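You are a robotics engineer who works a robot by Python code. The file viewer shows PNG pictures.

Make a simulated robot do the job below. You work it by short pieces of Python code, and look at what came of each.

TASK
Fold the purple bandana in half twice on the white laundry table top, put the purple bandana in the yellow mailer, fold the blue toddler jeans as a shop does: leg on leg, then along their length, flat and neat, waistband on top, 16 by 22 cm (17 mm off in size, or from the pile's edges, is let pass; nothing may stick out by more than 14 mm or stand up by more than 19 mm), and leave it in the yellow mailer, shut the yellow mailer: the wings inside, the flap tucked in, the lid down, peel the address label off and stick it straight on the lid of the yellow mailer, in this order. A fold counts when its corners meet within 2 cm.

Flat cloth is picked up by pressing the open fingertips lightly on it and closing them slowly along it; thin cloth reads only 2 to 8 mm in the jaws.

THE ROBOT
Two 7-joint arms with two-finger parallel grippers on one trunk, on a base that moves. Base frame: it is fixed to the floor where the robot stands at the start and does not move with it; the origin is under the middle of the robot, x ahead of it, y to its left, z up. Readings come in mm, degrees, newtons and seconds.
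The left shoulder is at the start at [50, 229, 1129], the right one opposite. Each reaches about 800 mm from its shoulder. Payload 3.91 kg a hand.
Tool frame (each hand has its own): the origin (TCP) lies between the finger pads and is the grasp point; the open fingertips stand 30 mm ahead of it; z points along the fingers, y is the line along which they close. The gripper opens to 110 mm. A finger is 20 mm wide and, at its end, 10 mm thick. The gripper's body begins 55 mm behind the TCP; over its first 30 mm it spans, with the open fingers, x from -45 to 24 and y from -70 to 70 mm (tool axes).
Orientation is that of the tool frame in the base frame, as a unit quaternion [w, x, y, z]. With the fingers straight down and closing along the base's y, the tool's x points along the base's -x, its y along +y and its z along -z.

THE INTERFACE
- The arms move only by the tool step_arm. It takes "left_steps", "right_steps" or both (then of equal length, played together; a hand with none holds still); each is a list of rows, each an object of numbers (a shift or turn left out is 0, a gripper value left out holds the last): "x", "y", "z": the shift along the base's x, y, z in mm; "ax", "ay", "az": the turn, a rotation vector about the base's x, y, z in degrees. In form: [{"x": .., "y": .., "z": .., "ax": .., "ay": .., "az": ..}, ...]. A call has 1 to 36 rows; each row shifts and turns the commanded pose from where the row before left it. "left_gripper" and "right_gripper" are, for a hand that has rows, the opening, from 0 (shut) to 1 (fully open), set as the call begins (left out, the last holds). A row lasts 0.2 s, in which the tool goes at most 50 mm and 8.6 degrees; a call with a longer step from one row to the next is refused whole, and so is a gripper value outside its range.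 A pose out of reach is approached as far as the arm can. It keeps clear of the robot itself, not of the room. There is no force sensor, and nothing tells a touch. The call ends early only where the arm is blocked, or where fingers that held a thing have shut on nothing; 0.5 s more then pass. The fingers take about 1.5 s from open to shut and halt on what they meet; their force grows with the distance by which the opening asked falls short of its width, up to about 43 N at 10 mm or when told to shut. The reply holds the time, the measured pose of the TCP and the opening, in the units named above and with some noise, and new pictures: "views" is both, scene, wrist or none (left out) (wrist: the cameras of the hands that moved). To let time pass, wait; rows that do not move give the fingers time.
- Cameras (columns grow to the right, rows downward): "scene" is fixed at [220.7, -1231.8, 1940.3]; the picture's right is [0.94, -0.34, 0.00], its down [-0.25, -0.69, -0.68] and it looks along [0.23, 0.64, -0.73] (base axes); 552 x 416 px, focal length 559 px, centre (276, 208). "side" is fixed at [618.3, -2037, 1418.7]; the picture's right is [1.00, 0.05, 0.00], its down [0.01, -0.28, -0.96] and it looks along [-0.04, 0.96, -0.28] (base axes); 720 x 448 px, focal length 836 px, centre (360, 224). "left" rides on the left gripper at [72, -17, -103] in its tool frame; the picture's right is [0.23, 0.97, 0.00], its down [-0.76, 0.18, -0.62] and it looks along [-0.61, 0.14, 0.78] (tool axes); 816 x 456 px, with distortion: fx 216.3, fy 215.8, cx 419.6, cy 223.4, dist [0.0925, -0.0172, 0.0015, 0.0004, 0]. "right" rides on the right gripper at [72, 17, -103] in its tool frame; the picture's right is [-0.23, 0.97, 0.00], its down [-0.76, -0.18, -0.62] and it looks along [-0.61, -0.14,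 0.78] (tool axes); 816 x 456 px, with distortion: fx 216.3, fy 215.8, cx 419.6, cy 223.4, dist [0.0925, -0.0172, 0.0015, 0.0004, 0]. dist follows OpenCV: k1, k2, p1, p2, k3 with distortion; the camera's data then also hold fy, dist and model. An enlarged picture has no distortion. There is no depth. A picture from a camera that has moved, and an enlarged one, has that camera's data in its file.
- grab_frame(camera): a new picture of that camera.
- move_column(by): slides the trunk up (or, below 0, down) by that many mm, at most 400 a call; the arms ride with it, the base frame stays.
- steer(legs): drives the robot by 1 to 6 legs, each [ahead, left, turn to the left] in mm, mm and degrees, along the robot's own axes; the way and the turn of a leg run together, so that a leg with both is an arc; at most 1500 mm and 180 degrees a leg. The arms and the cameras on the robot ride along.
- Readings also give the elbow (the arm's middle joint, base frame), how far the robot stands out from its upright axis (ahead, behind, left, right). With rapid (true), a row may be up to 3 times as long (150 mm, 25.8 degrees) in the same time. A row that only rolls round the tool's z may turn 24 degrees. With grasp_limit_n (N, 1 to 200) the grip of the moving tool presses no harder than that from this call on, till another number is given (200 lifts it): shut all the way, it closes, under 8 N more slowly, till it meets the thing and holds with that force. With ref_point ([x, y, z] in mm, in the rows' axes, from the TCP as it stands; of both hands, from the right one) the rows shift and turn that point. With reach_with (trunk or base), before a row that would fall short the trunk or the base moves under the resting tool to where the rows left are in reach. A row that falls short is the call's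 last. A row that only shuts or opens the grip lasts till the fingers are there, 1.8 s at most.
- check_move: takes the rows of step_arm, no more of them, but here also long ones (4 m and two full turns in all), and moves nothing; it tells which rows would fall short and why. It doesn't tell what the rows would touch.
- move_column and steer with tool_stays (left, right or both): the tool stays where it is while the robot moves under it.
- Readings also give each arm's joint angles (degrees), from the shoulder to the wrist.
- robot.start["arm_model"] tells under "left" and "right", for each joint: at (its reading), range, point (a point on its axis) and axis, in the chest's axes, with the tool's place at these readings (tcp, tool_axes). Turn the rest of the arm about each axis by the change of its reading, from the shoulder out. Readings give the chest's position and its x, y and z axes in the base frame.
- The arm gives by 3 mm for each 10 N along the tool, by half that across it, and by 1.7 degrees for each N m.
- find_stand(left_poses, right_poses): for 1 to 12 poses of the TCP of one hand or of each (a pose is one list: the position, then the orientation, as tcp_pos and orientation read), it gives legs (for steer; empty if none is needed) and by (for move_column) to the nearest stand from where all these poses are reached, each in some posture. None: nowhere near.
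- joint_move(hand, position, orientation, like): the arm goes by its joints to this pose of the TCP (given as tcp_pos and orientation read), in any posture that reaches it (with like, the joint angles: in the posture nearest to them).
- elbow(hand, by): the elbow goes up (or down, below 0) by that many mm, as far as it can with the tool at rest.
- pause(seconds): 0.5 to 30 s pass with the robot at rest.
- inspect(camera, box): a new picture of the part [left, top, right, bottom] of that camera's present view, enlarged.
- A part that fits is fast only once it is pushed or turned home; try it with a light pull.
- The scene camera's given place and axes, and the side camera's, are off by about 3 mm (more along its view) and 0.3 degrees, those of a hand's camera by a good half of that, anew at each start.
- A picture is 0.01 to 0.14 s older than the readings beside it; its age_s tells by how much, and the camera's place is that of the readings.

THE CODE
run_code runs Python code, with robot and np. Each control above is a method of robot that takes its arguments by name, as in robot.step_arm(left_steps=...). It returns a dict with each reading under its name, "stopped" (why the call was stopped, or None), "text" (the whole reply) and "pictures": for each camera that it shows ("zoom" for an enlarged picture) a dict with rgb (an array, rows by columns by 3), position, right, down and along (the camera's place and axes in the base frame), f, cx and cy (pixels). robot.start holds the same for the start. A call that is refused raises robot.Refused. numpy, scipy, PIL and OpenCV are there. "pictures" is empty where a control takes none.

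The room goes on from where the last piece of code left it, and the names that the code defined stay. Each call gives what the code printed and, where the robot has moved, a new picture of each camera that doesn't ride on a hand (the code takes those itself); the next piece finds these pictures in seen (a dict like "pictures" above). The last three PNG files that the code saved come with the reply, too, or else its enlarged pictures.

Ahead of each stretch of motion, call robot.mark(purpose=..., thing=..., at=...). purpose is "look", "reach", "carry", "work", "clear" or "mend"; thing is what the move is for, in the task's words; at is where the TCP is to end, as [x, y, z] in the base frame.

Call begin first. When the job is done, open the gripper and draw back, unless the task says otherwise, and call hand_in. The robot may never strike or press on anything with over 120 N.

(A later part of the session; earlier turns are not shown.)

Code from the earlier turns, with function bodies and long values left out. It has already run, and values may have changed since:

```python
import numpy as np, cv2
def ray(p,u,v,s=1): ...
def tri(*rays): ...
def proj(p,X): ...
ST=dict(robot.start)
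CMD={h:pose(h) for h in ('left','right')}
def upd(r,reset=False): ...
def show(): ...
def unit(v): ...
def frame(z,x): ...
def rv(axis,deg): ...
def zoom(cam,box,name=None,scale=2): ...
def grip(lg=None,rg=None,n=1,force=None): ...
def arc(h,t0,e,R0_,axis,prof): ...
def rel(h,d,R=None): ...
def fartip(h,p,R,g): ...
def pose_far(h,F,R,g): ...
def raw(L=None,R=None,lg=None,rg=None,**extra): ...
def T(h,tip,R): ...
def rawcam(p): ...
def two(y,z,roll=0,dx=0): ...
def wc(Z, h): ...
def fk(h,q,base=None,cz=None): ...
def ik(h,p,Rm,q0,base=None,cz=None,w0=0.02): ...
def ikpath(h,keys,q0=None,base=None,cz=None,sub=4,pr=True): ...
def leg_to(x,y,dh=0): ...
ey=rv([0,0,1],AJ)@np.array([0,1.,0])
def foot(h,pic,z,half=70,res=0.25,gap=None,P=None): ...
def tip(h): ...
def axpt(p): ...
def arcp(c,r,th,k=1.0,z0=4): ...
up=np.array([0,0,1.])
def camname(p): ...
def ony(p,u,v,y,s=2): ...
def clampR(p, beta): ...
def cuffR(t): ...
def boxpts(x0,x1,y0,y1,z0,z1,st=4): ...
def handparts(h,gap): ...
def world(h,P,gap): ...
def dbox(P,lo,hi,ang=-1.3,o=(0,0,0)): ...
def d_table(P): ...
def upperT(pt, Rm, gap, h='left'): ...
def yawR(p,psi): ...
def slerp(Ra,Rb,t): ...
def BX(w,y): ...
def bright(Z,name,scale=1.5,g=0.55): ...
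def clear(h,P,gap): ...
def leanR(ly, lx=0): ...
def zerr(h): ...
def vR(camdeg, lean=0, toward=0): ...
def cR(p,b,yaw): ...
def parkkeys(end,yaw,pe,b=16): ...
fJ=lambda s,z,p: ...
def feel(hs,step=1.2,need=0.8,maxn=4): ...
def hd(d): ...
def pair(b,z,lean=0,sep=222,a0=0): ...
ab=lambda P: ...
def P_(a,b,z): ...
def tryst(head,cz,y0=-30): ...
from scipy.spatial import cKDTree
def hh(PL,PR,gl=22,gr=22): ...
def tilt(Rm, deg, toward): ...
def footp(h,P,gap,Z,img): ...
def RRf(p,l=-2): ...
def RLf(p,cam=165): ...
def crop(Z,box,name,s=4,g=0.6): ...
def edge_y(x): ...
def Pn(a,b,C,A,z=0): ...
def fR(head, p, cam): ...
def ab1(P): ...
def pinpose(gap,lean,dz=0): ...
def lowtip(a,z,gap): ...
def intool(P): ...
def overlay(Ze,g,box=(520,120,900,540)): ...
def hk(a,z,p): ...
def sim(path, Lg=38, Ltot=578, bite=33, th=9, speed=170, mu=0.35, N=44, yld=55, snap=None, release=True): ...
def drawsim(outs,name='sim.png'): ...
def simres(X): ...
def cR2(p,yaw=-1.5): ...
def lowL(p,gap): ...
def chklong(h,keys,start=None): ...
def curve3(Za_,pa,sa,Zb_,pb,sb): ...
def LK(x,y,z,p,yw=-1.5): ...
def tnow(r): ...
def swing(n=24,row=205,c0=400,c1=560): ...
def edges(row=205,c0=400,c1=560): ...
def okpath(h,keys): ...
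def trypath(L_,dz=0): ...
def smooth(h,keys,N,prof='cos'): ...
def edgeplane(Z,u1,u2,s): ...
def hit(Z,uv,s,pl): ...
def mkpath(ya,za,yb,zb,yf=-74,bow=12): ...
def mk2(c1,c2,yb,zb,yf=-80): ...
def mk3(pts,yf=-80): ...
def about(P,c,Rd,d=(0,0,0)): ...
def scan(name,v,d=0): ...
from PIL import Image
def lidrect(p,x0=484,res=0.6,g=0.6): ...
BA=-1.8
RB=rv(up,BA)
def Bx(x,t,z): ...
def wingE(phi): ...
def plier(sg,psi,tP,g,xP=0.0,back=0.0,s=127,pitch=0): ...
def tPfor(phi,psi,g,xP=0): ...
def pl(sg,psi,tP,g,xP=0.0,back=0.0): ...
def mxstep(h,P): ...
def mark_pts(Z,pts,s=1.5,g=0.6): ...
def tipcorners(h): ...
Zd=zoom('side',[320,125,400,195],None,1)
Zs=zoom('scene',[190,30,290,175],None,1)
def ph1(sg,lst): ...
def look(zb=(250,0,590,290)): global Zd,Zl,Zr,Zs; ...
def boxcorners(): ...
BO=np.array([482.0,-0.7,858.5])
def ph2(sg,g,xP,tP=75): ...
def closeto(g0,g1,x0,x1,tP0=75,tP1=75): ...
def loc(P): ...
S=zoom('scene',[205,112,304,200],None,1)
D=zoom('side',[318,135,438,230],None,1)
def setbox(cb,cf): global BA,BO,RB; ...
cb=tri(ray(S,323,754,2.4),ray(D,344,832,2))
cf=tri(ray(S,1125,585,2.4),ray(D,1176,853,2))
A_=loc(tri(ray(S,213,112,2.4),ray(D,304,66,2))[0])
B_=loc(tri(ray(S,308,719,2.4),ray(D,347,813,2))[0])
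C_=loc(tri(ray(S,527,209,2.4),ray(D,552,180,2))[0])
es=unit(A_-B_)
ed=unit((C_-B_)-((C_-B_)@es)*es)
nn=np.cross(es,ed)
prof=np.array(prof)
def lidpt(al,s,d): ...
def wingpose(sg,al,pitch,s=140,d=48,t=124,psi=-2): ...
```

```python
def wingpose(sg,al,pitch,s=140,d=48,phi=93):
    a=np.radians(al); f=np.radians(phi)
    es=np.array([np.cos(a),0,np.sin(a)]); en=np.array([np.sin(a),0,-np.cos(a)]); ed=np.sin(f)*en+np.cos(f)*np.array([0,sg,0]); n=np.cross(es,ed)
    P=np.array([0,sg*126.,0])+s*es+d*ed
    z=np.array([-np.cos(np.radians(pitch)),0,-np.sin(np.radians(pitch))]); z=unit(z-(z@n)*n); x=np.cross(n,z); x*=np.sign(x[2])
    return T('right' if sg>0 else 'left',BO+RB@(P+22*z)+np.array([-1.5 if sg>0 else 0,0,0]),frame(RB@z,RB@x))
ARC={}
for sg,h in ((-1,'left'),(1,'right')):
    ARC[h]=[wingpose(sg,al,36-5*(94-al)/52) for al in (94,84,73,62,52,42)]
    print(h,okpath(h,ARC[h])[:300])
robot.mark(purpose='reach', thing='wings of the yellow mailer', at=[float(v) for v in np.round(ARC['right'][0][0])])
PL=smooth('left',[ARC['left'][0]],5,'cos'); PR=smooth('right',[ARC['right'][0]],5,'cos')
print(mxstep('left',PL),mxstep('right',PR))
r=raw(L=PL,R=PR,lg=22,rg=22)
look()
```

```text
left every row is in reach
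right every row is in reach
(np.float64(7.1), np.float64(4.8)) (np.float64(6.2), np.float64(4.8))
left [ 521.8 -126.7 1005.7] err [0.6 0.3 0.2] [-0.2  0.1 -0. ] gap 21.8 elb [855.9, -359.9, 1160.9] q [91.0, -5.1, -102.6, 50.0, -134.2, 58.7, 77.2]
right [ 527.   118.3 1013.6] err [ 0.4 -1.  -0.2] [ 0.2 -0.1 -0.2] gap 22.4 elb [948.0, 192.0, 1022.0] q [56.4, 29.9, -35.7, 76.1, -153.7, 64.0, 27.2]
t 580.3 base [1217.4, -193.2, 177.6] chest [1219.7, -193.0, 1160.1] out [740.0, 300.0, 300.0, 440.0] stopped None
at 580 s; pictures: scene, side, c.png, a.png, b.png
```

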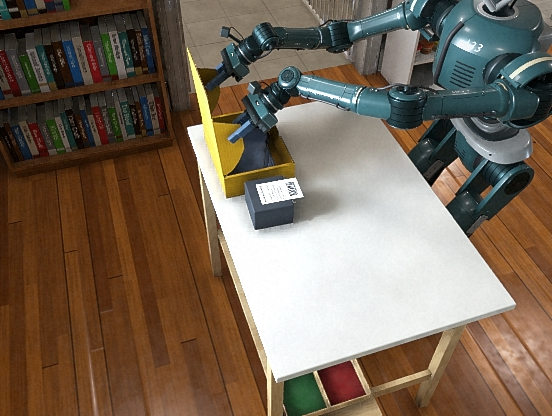

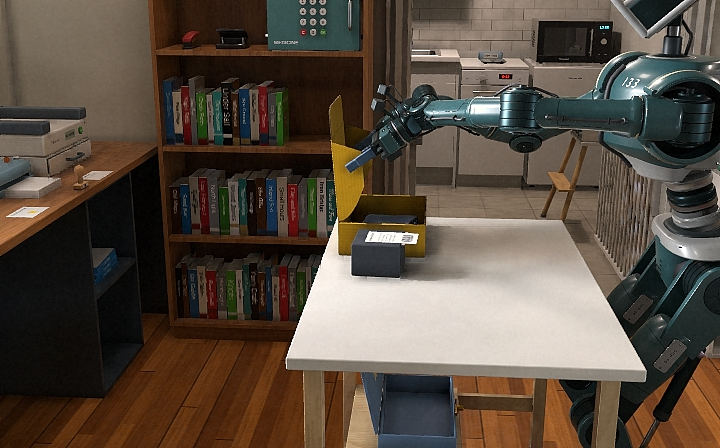

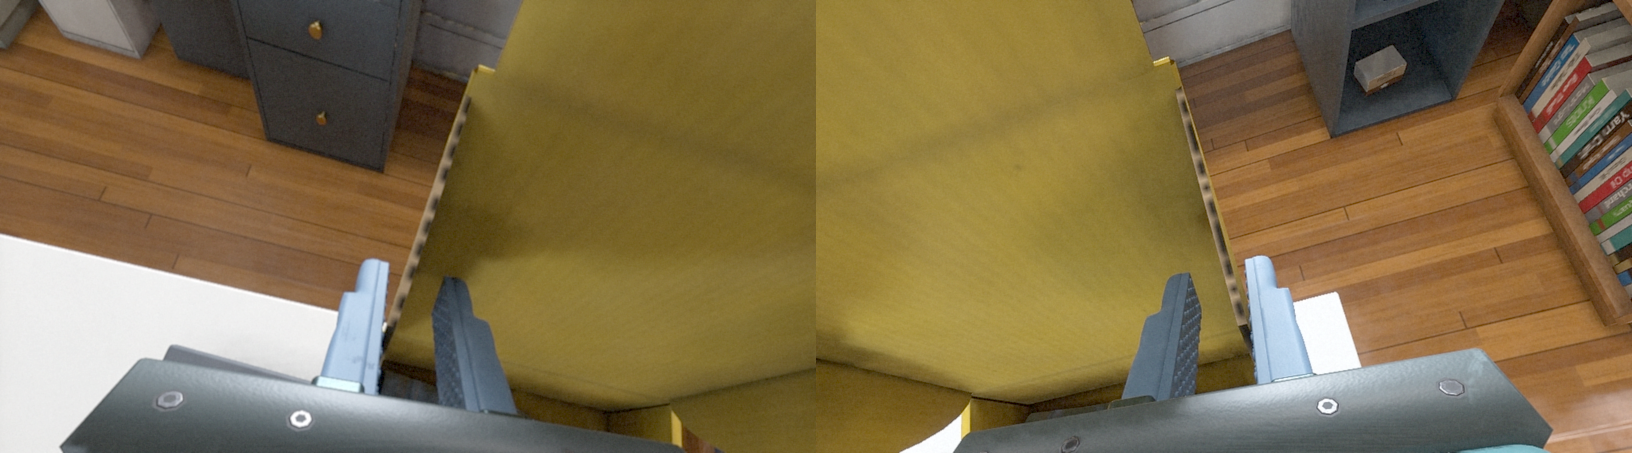

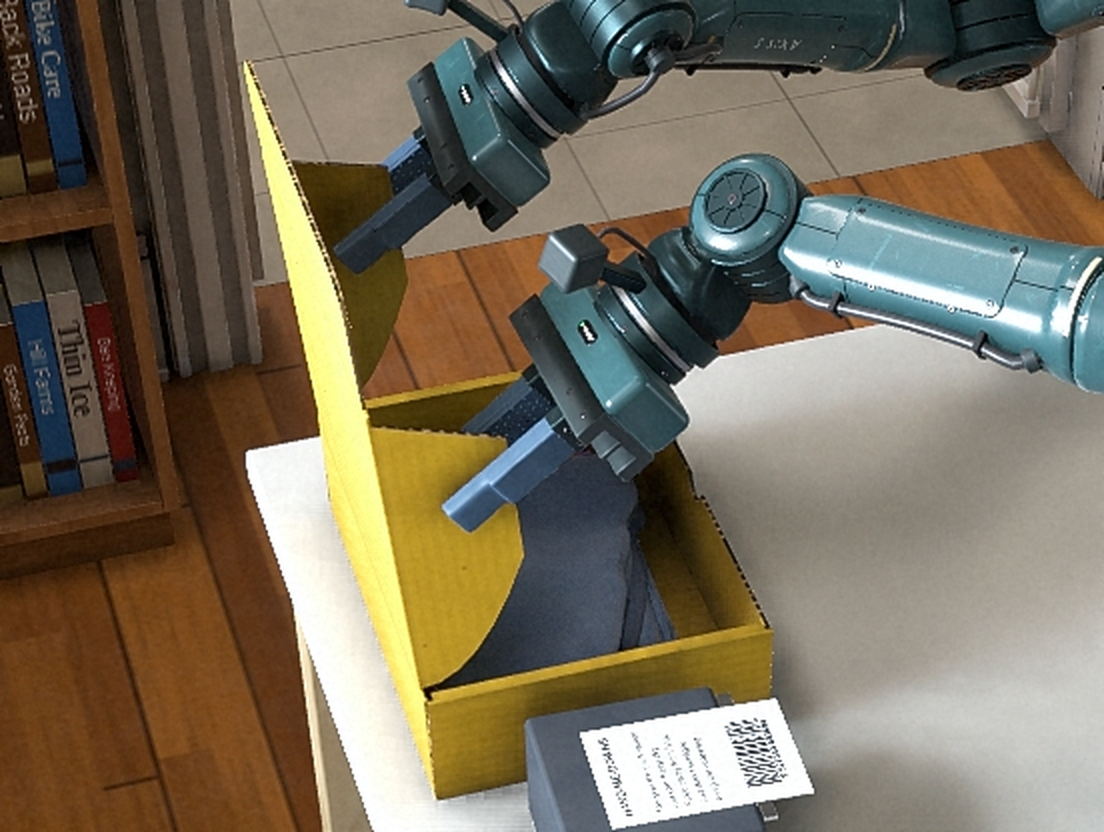

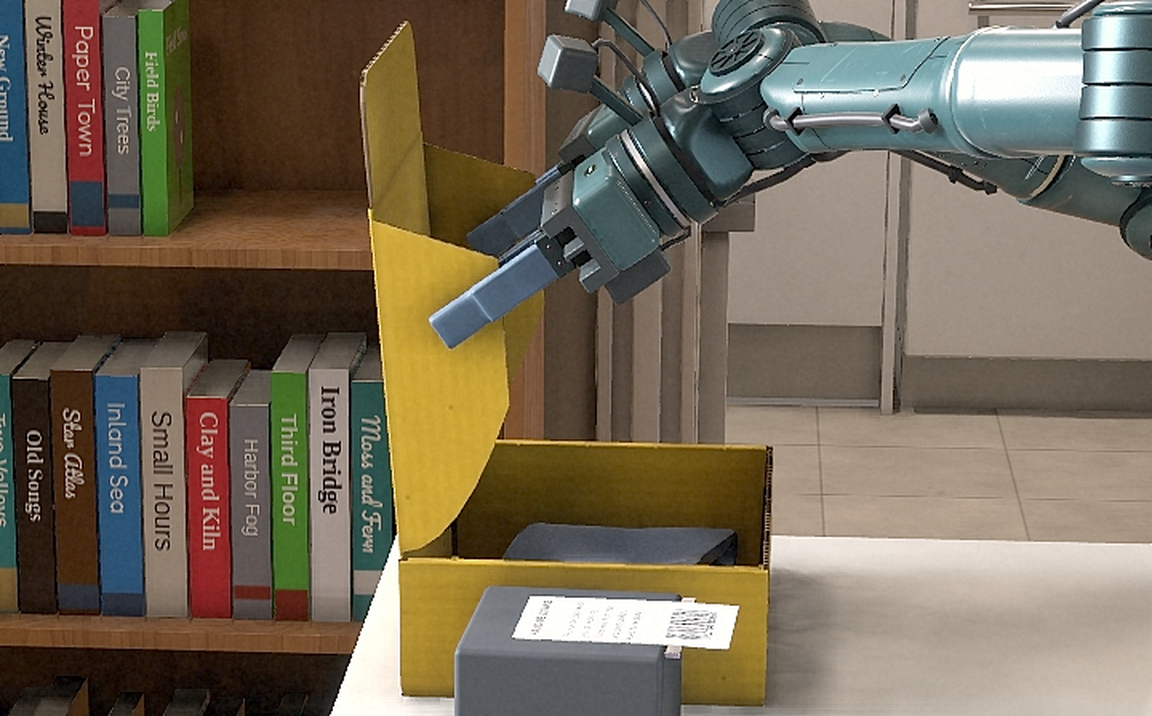

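```python
r=robot.step_arm(left_steps=[{}],right_steps=[{}],left_gripper=0,right_gripper=0,grasp_limit_n=3); upd(r); show()
print(r['text'][:600])
def arc(sg,als): return [wingpose(sg,al,36-5*(96-al)/54,s=138,d=53) for al in als]
robot.mark(purpose='work', thing='lid of the yellow mailer', at=[float(v) for v in np.round(arc(1,[42])[0][0])])
if min(ST['left_finger_gap'],ST['right_finger_gap'])>0.5 and max(ST['left_finger_gap'],ST['right_finger_gap'])<6:
    als=[90,83,76,69,62]
    r=raw(L=smooth('left',arc(-1,als),11,'trap'),R=smooth('right',arc(1,als),11,'trap'))
look()
```

```text
left [ 521.6 -126.8 1005.9] err [0.4 0.2 0.4] [0.1 0.1 0.3] gap 2.7 elb [855.9, -359.9, 1160.9] q [91.0, -5.2, -102.5, 49.8, -134.3, 58.8, 77.6]
right [ 527.1  119.1 1013.3] err [ 0.5 -0.2 -0.5] [ 0.3 -0.  -0.3] gap 2.7 elb [948.0, 192.0, 1022.0] q [56.3, 30.0, -35.7, 76.2, -153.8, 64.0, 27.3]
t 582.8 base [1217.4, -193.2, 177.7] chest [1219.7, -192.9, 1160.1] out [740.0, 300.0, 300.0, 440.0] stopped None
time: 582.8
left_tcp_pos: [521.6, -126.8, 1005.9]
left_orientation: [-0.455, -0.009, 0.891, -0.006]
left_finger_gap: 2.7
left_joint angles: [91.0, -5.2, -102.5, 49.8, -134.3, 58.8, 77.6]
left_elbow: [855.9, -359.9, 1160.9]
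right_tcp_pos: [527.1, 119.1, 1013.3]
right_orientation: [-0.453, 0.04, 0.89, 0.025]
right_finger_gap: 2.7
right_joint angles: [56.3, 30.0, -35.7, 76.2, -153.8, 64.0, 27.3]
right_elbow: [948.0, 192.0, 1022.0]
left joints allow a turn about the tool's z of: [260.0, -110.0]
right joints allow a turn about the tool's z of: [150.0, -250.0]
trunk travel left (down, up): [-380.0, 
left [ 595.8 -129.9  961.9] err [ 0.9 -0.4  2.8] [0.1 0.3 0.2] gap 3.1 elb [849.9, -400.7, 1153.0] q [89.9, 2.4, -108.2, 75.3, -146.6, 67.8, 99.0]
right [601.5 115.9 968.9] err [ 1.3 -0.7  1.5] [ 0.2  0.1 -0.5] gap 3.1 elb [1017.1, 230.8, 977.9] q [39.4, 38.8, -32.5, 97.2, -158.8, 62.2, 37.7]
t 585.3 base [1217.4, -193.2, 177.6] chest [1220.7, -193.4, 1159.4] out [660.0, 300.0, 300.0, 490.0] stopped None
at 585 s; pictures: scene, side, c.png, a.png, b.png
```

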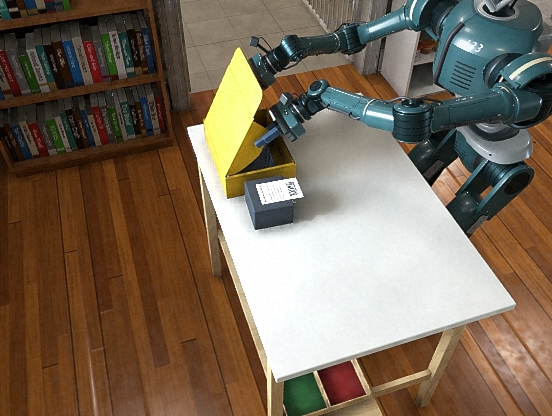

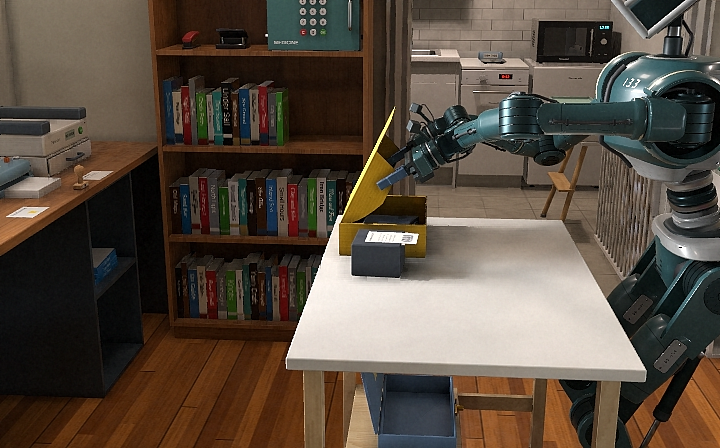

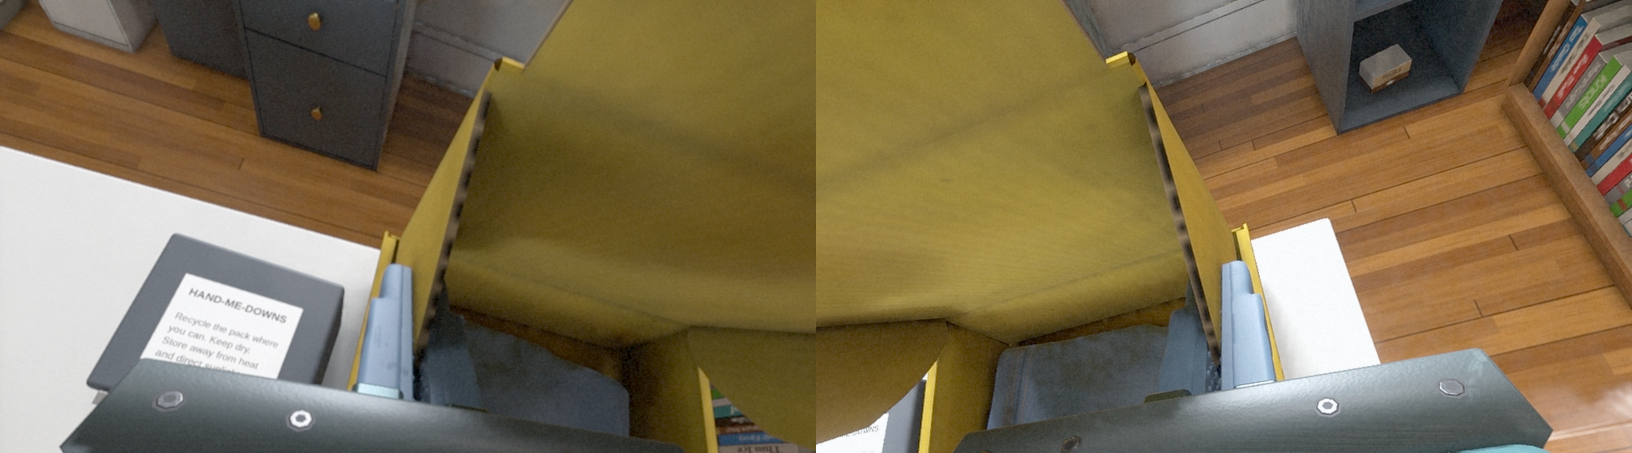

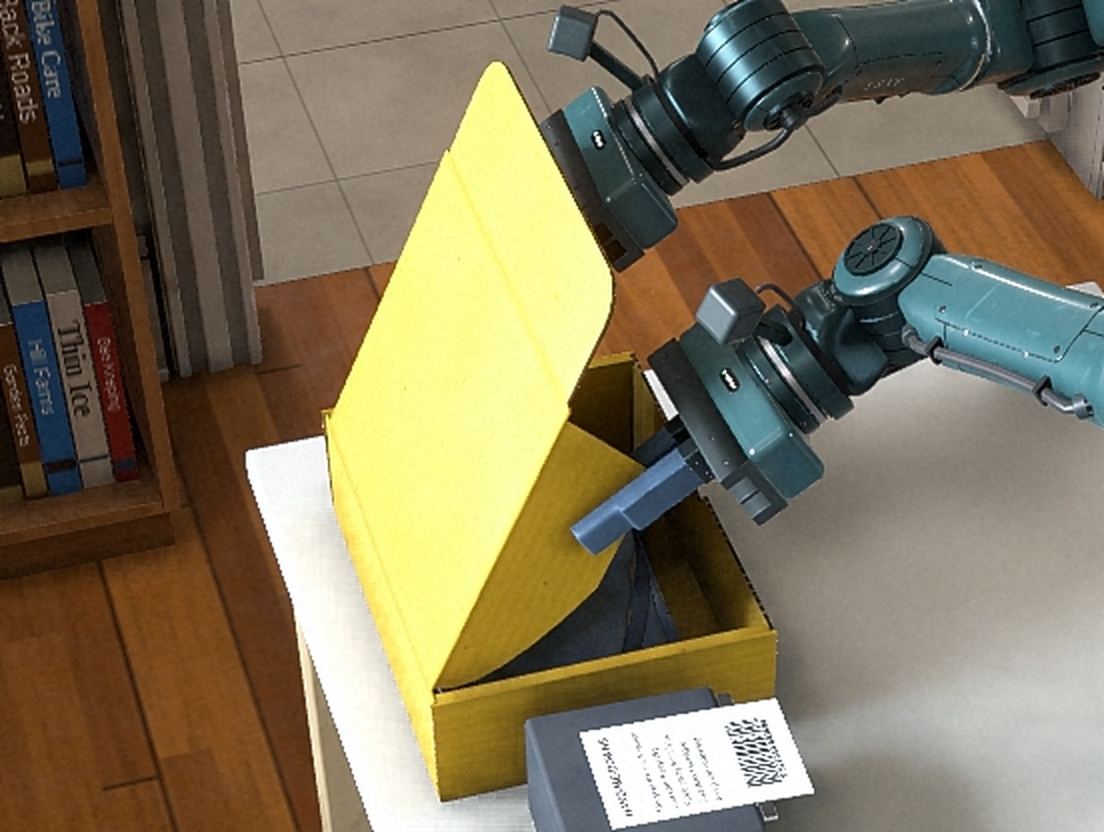

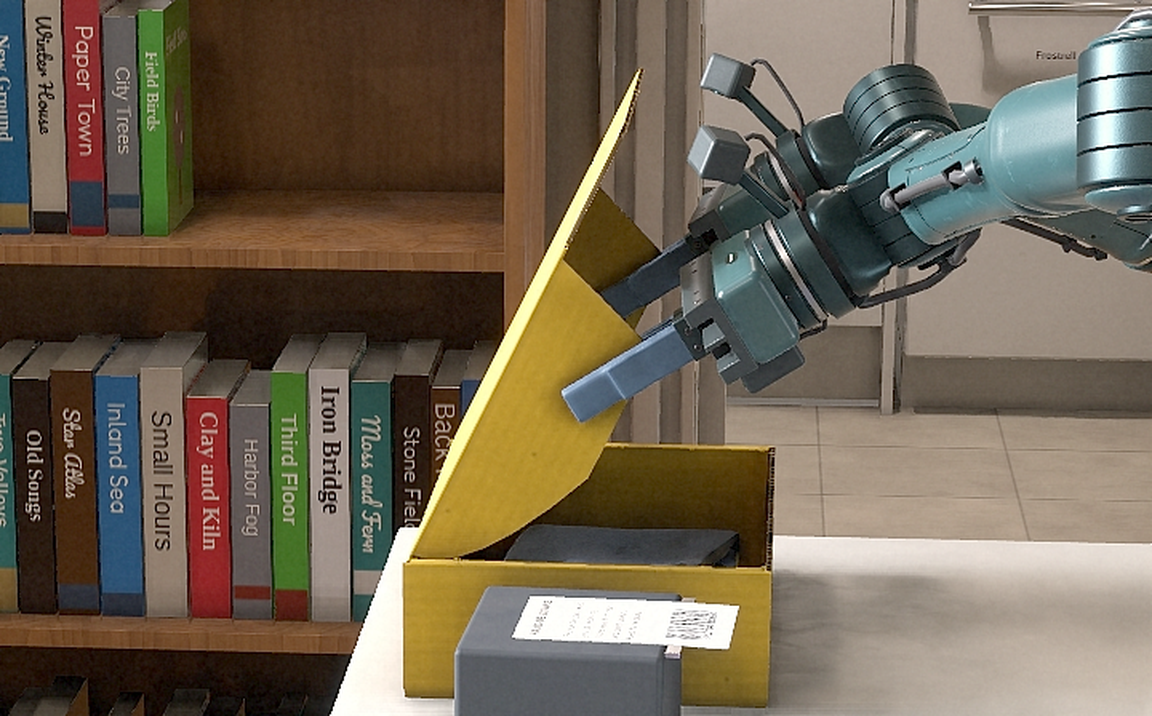

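```python
S=zoom('scene',[222,158,262,190],None,1); D=zoom('side',[333,205,373,232],None,1)
bright(S,'a.png',2,0.7); bright(D,'b.png',1.6,0.7)
Zl=wc(zoom('left',[370,125,470,215],None,1),'left'); Zr=wc(zoom('right',[370,125,470,215],None,1),'right')
f=lambda Z: (255*(np.asarray(Z['rgb'])/255.)**0.6).astype(np.uint8)
Image.fromarray(np.hstack([f(Zl),f(Zr)])).save('c.png')
```

```text
at 585 s; pictures: a.png, b.png, c.png
```

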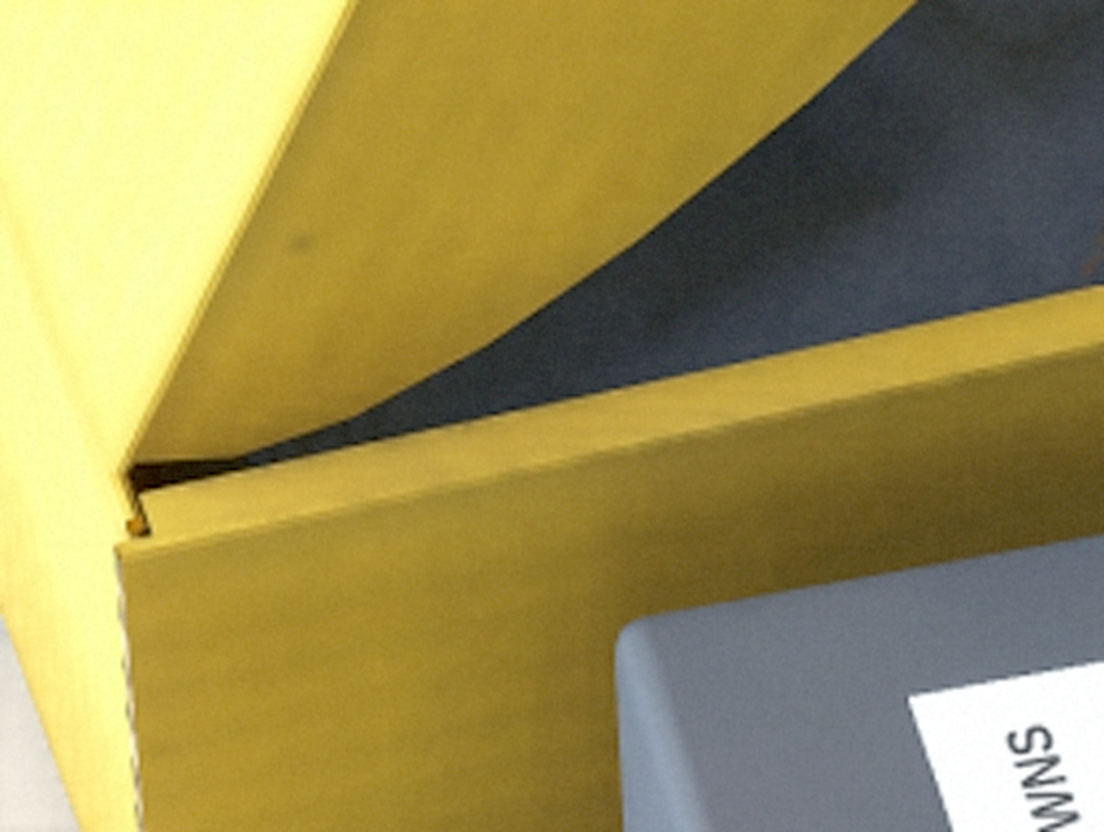

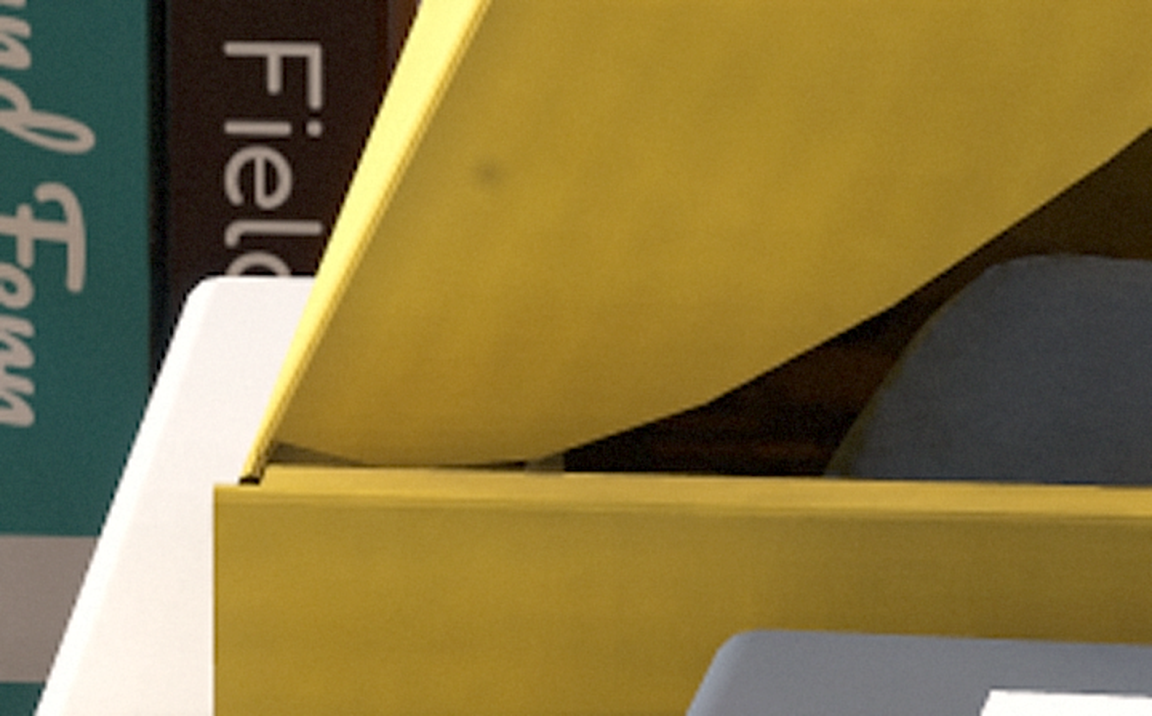

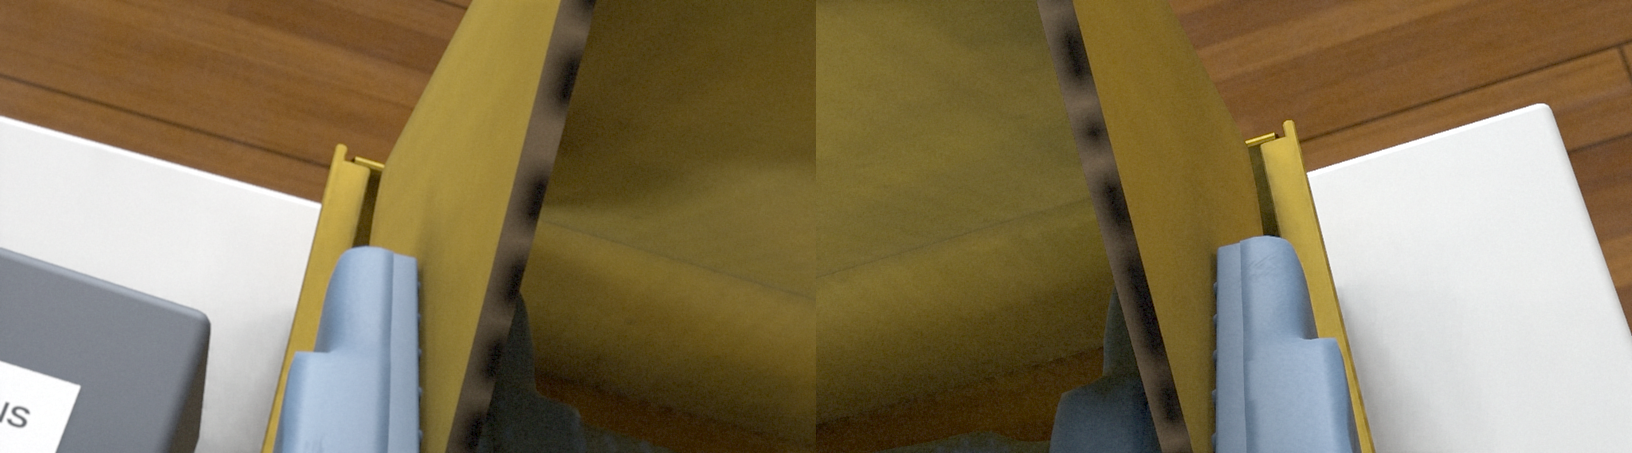

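```python
BO=BO+np.array([3.0,0,0]); als=[57,52,47,41]
dz=np.array([0,0,2.0])
PL=smooth('left',[(p+dz,R_) for p,R_ in arc(-1,als)],8,'trap'); PR=smooth('right',[(p+dz,R_) for p,R_ in arc(1,als)],8,'trap')
print(okpath('left',PL)[:200],okpath('right',PR)[:200])
r=raw(L=PL,R=PR)
look()
```

```text
every row is in reach every row is in reach
left [ 626.7 -130.3  915.8] err [1.4 0.3 1.3] [-0.   0.3  0.1] gap 3.4 elb [852.1, -405.1, 1125.9] q [85.1, 3.1, -111.5, 80.7, -155.5, 70.6, 107.6]
right [632.3 114.8 922.1] err [ 1.6 -0.9 -0.7] [ 0.2  0.1 -0.3] gap 3.1 elb [1053.9, 252.0, 973.2] q [31.7, 44.5, -36.5, 102.0, -164.4, 54.1, 47.3]
t 587.5 base [1217.3, -193.2, 177.6] chest [1220.1, -193.1, 1160.1] out [630.0, 300.0, 300.0, 510.0] stopped None
at 587 s; pictures: scene, side, c.png, a.png, b.png
```

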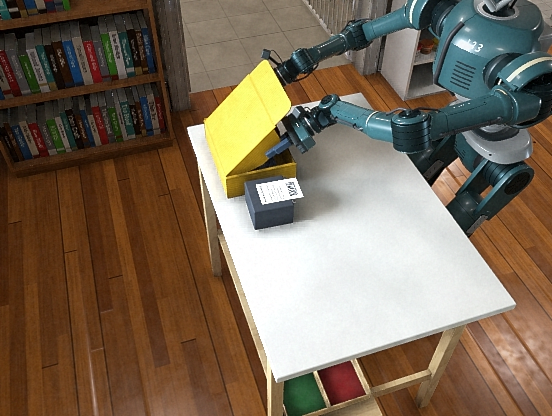

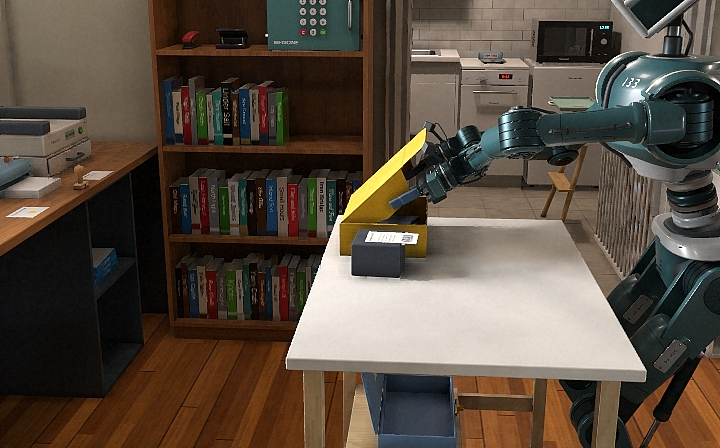

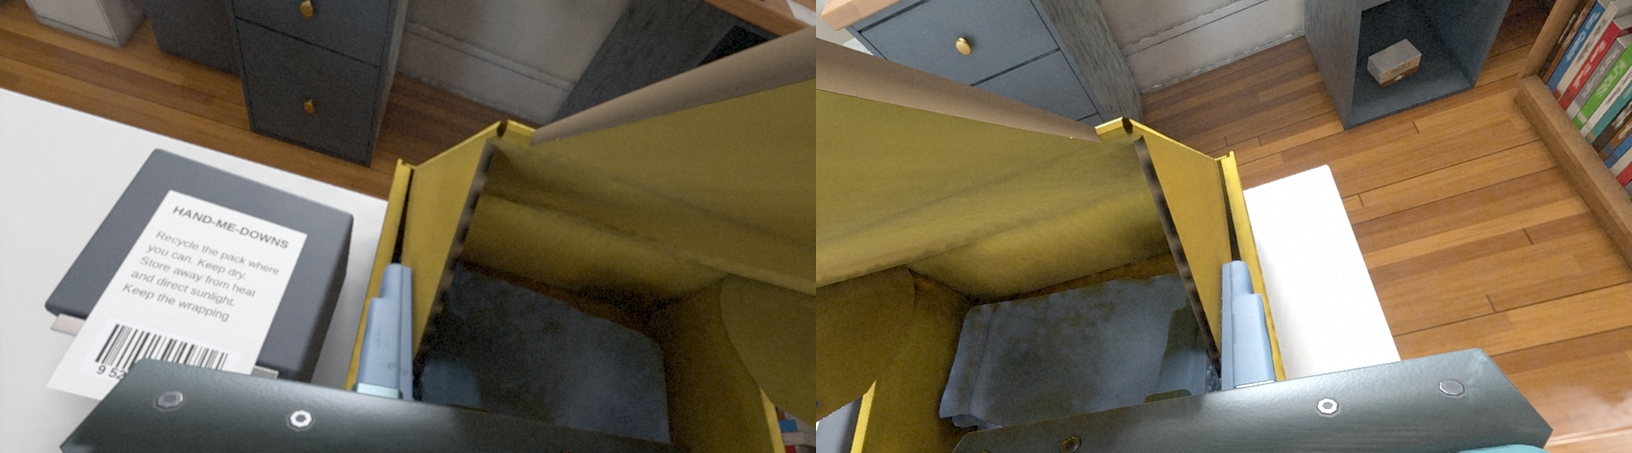

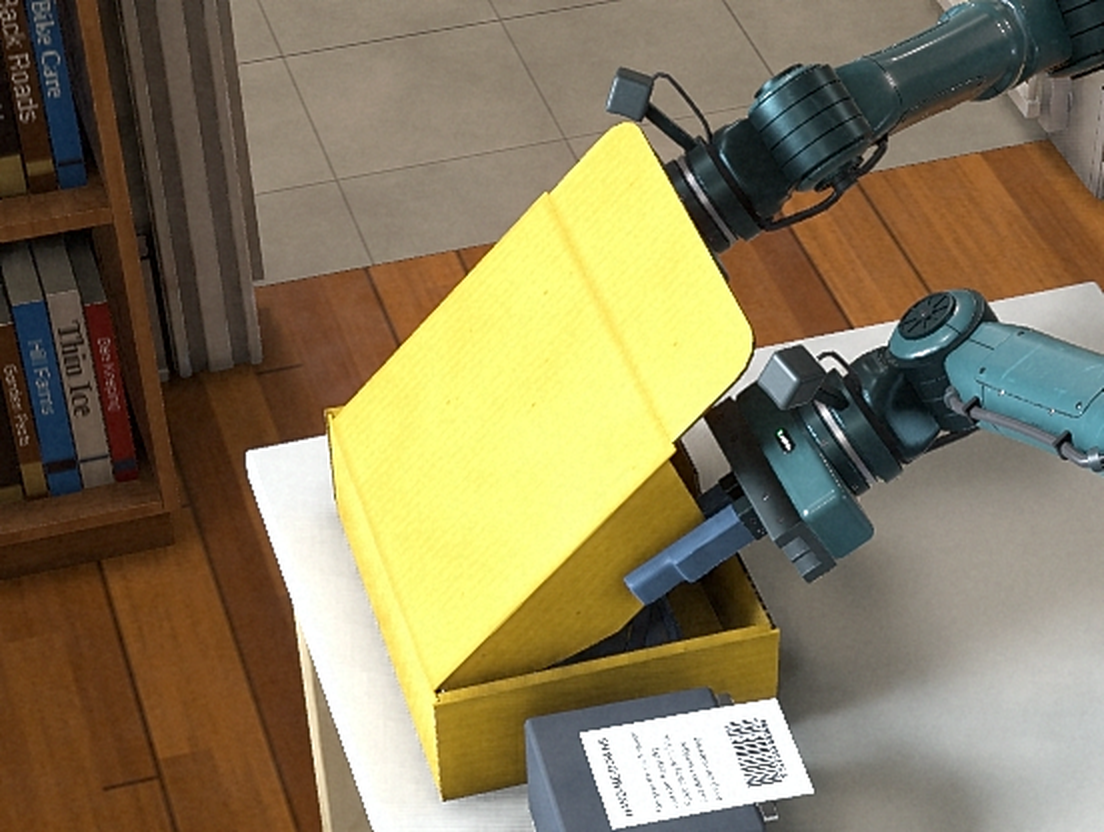

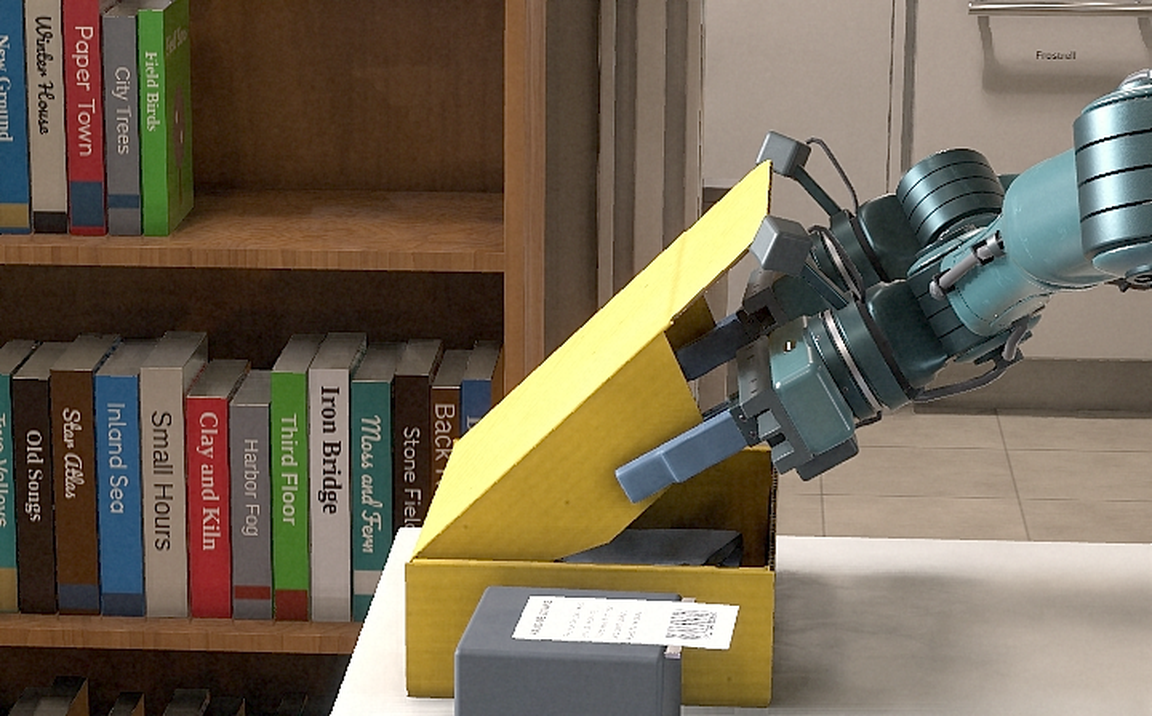

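```python
S=zoom('scene',[222,160,304,200],None,1); D=zoom('side',[335,188,435,230],None,1)
bright(S,'a.png',2.4,0.7); bright(D,'b.png',2,0.7)
print(proj(S,np.array([Bx(-1.5,-138,0.5),Bx(205.5,-138,0.5)]))*2.4, proj(D,np.array([Bx(-1.5,-138,0.5),Bx(205.5,-138,0.5),Bx(205.5,138,0.5)]))*2)
c1=tri(ray(Zs,674,447,2),ray(Zd,668,328,1.6)); print(c1,loc(c1[0]))
c2=tri(ray(Zs,628,123,2),ray(Zd,769,160,1.6)); print(c2,loc(c2[0]))
```

```text
[[  58.81622135  470.69430535]
 [1200.63522274  223.78973944]] [[  67.27269514  650.36652496]
 [1328.98383257  681.74895051]
 [1342.42687801  257.77805981]]
(array([ 620.7, -131.9,  993.3]), [1.7, 1.7]) [ 144.58452076 -122.95278791  134.8       ]
(array([ 678.5,  102.5, 1044.7]), [1.3, 1.3]) [193.88444173 113.38112373 186.2       ]
at 587 s; pictures: a.png, b.png
```

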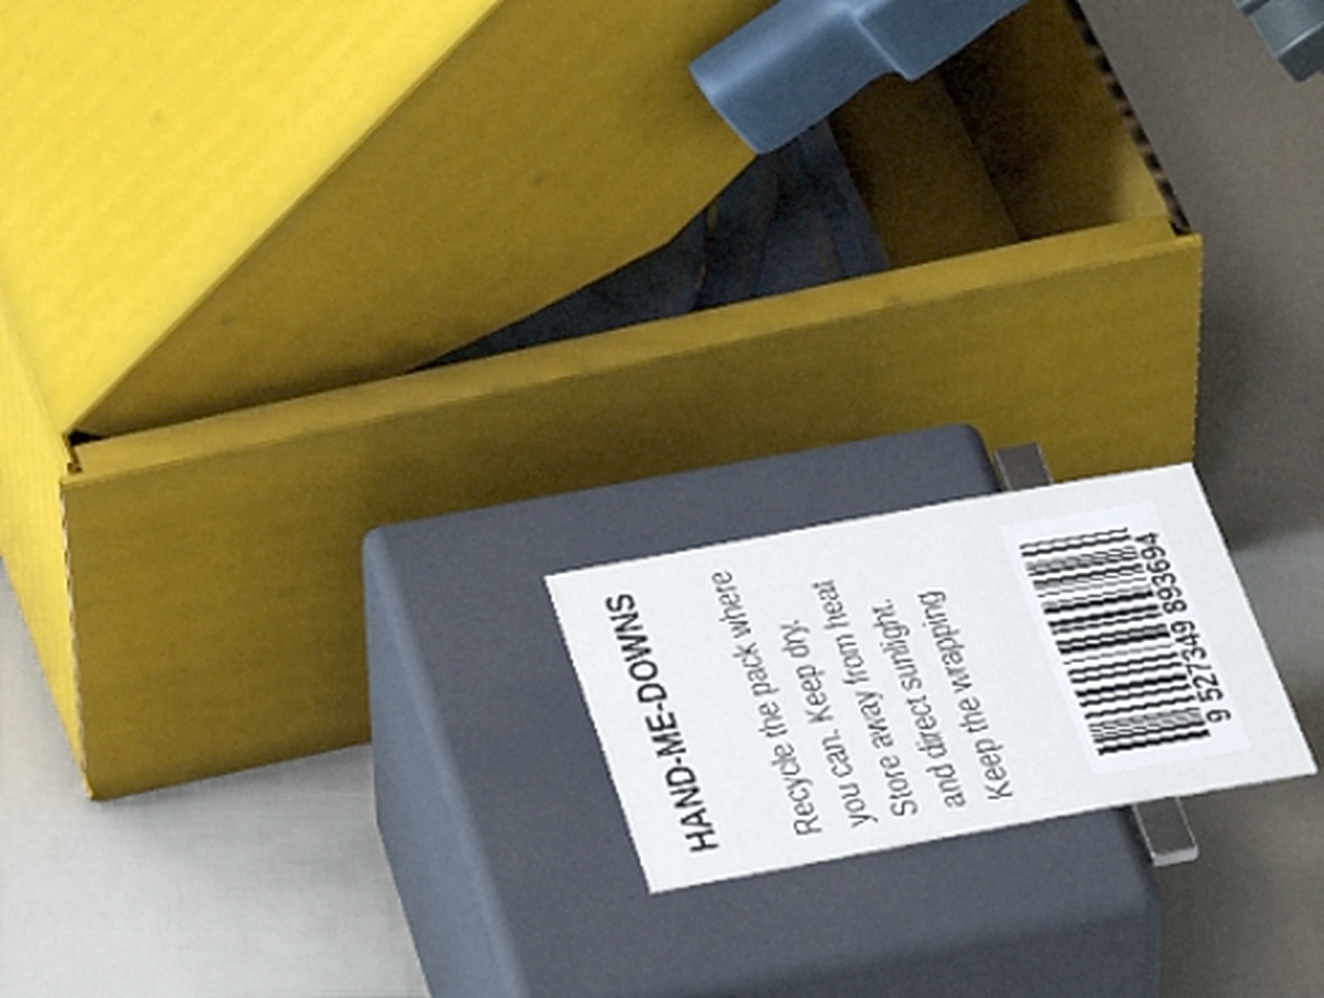

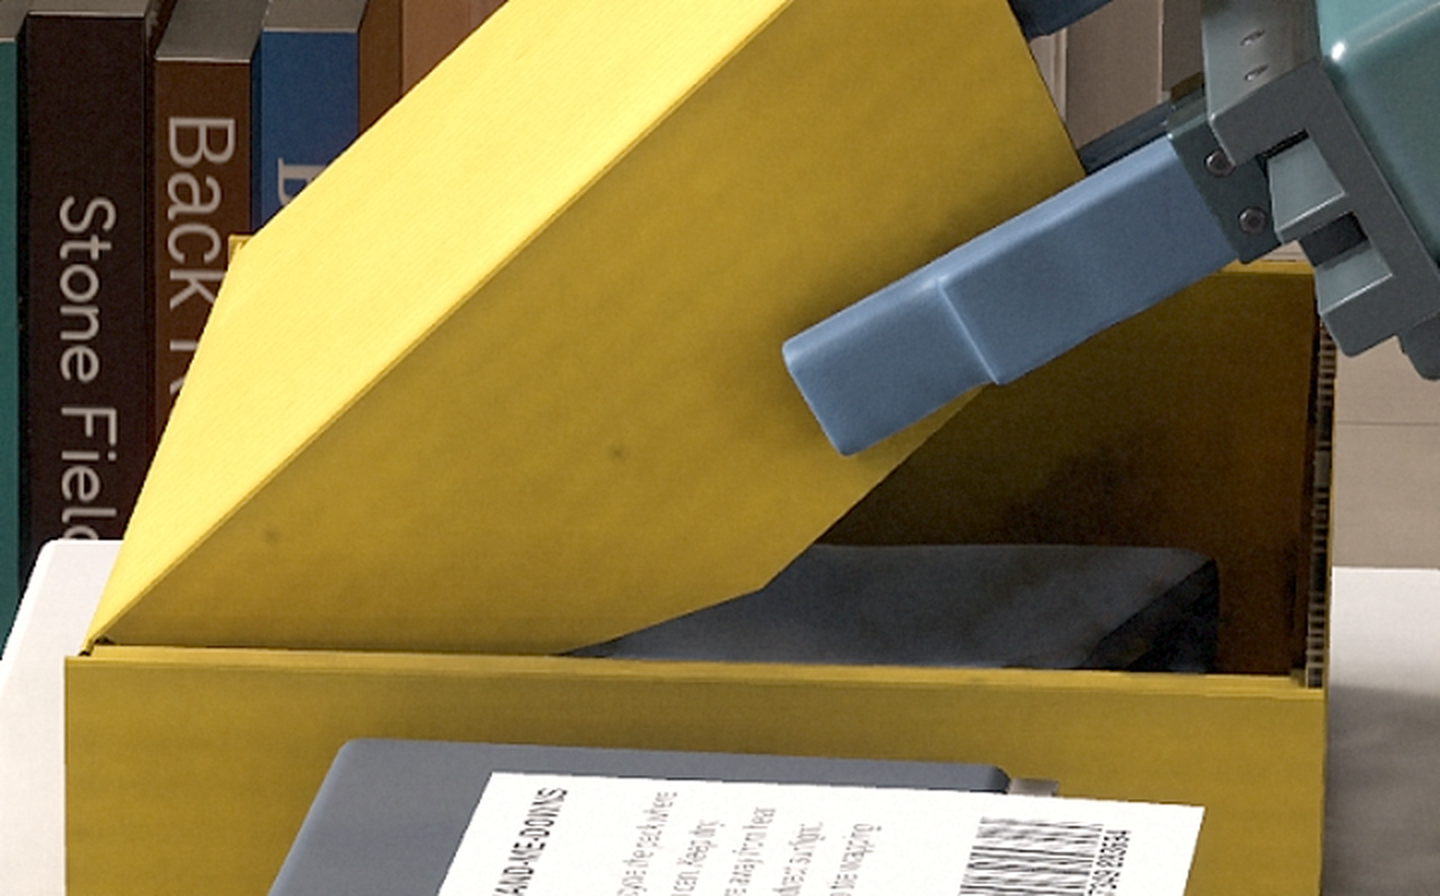

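```python
cb=tri(ray(S,61,481,2.4),ray(D,65,657,2)); cf=tri(ray(S,1202,236,2.4),ray(D,1329,688,2)); print(cb,cf)
setbox(cb[0],cf[0])
LL=198.5
def a2(d): d=np.radians(d); return np.array([np.cos(d),np.sin(d)])
def boxcloud(al,th):
    o={}
    ts=np.arange(-126,127,4.); 
    o['lid']=np.array([[s*a2(al)[0],t,s*a2(al)[1]] for s in np.arange(0,LL+1,4) for t in ts])
    C=LL*a2(al); o['flap']=np.array([[*(C+r_*a2(al-th))[:1],t,(C+r_*a2(al-th))[1]] for r_ in np.arange(0,73,4) for t in np.arange(-122,123,4.)])
    w=[]
    for sg in(-1,1):
        for d in np.arange(0,70,3.):
            s0=np.interp(d,prof[:7,0],prof[:7,1]); s1=193.7-d*24.8/68.8
            for s in np.arange(s0,s1,3.): x,z=lidpt(al,s,d); w.append([x,sg*127.,z])
    o['wings']=np.array(w)
    o['walls']=np.array([[x,sg*t,z] for x in np.arange(0,206,4.) for sg in(-1,1) for t in(131,138) for z in (0,-20,-40)]+[[x,t,z] for x in (202,205.5) for t in np.arange(-138,139,4.) for z in np.arange(0,-80,-8.)])
    o={k:v@RB.T+BO for k,v in o.items()}
    o['disp']=np.array([[x,y,855.] for x in np.arange(511,661,5.) for y in np.arange(-290,-169,5.)])
    return {k:cKDTree(v) for k,v in o.items()}
def bclear(h,P,gap,BC):
    W=world(h,P,gap); return {o:min((round(float(t_.query(v)[0].min())),k) for k,v in W.items()) for o,t_ in BC.items()}
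def Rstr(p): b=RB@np.array([a2(p)[0],0,a2(p)[1]]); return frame(-b,RB@ey)
def straddle(al,th,p,g,r=45,t=15,lift=0):
    C=LL*a2(al); f=a2(al-th); m=a2(al-th+90); c=a2(p-90)
    Q=C+r*f+(1.5+lift)*m; k=np.clip((90-(p-(al-th)))/6+0.5,0,1)
    tc=Q-(g/2+10*k)*c
    return T('right',Bx(tc[0],t,tc[1])+np.array([-1.0,0,0]),Rstr(p))
BC=boxcloud(43.3,0)
g=54
k0=CMD['right']; b0=-k0[1][:,2]
k1=(k0[0]+70*b0+np.array([8,8,-6]),k0[1]); kF=straddle(43.3,0,70,g,lift=2)
k2=T('right',Bx(275,95,165),slerp(k0[1],kF[1],0.4)); k3=T('right',Bx(225,35,240),slerp(k0[1],kF[1],0.85)); k4=straddle(43.3,0,70,g,lift=26)
PR=[k0]+smooth('right',[k1,k2,k3,k4,kF],24,'trap')
print(mxstep('right',PR)); print(okpath('right',PR)[:300])
for P in PR[::2]: c_=bclear('right',P,g,BC); print({k:v for k,v in c_.items() if k!='disp'},hh(CMD['left'],P,3,g)[0])
ks=[k1,k2,k3,kF]+[straddle(43.3,th,70-10*th/106,g) for th in (30,60,90,106)]+[straddle(al,106,57,g) for al in (30,16)]
print(okpath('right',ks)[:300]); ikpath('right',ks);
```

```text
(array([ 473.9, -143.7,  858.4]), [0.0, 0.0]) (array([ 680.7, -151.4,  858.4]), [0.3, 0.3])
BO [480.2  -6.1 858.5] BA -1.99 len 206.9
(np.float64(37.0), np.float64(7.0))
every row is in reach
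{'lid': (40, 'f-'), 'flap': (2, 'cam'), 'wings': (25, 'f+'), 'walls': (35, 'f+')} 130
{'lid': (43, 'f-'), 'flap': (3, 'cam'), 'wings': (26, 'f+'), 'walls': (37, 'f+')} 132
{'lid': (58, 'f-'), 'flap': (27, 'cam'), 'wings': (22, 'f-'), 'walls': (52, 'f+')} 137
{'lid': (65, 'f-'), 'flap': (64, 'f-'), 'wings': (41, 'f-'), 'walls': (76, 'f+')} 138
{'lid': (87, 'f-'), 'flap': (59, 'f-'), 'wings': (90, 'f-'), 'walls': (119, 'f+')} 126
{'lid': (115, 'f-'), 'flap': (54, 'f-'), 'wings': (128, 'f-'), 'walls': (165, 'f+')} 110
{'lid': (125, 'f-'), 'flap': (53, 'f-'), 'wings': (143, 'f-'), 'walls': (194, 'f+')} 110
{'lid': (132, 'f-'), 'flap': (58, 'f-'), 'wings': (155, 'f-'), 'walls': (218, 'f+')} 110
{'lid': (132, 'f-'), 'flap': (64, 'f-'), 'wings': (161, 'f-'), 'walls': (230, 'f+')} 119
{'lid': (111, 'f-'), 'flap': (40, 'f+'), 'wings': (145, 'f+'), 'walls': (219, 'f+')} 118
{'lid': (65, 'f+'), 'flap': (31, 'f+'), 'wings': (121, 'f+'), 'walls': (200, 'f+')} 111
{'lid': (47, 'f+'), 'flap': (13, 'f+'), 'wings': (114, 'f+'), 'walls': (179, 'f+')} 95
{'lid': (44, 'f+'), 'flap': (4, 'f+'), 'wings': (113, 'f+'), 'walls': (172, 'f+')} 89
every row is in reach
right [699. 121. 953.] q [  23.   55.  -30.  119. -161.   60.   52.] err 0.5 0.5 elb [1099.  290.  996.]
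right [ 780.   76. 1053.] q [  67.   61.  -57.  135. -134.   96.  103.] err 0.0 0.0 elb [1032.  307. 1104.]
right [ 720.   20. 1133.] q [111.  44. -90. 105. -95.  91. 139.] err 0.0 0.0 elb [ 965.  248. 1246.]
right [ 631.    5. 1076.] q [106.  33. -98.  81. -92.  80. 139.] err 0.0 0.0 elb [ 922.  200. 1233.]
right [ 647.    5. 1056.] q [103.  37. -96.  89. -98.  78. 144.] err 0.0 0.0 elb [ 930.  217. 1218.]
right [ 649.    5. 1034.] q [  97.   39.  -92.   93. -105.   77.  147.] err 0.0 0.0 elb [ 932.  226. 1192.]
right [ 648.    5. 1010.] q [  90.   40.  -87.   95. -114.   77.  149.] err 0.0 0.0 elb [ 933.  230. 1160.]
right [ 639.    5. 1002.] q [  85.   39.  -82.   94. -118.   78.  147.] err 0.0 0.0 elb [ 931.  227. 1141.]
right [659.   4. 962.] q [  74.   41.  -76.  101. -129.   78.  151.] err 0.0 0.0 elb [ 947.  237. 1096.]
right [667.   4. 916.] q [  63.   40.  -70.  102. -137.   77.  150.] err 0.0 0.0 elb [ 960.  233. 1054.]
at 587 s; pictures: scene, side
```

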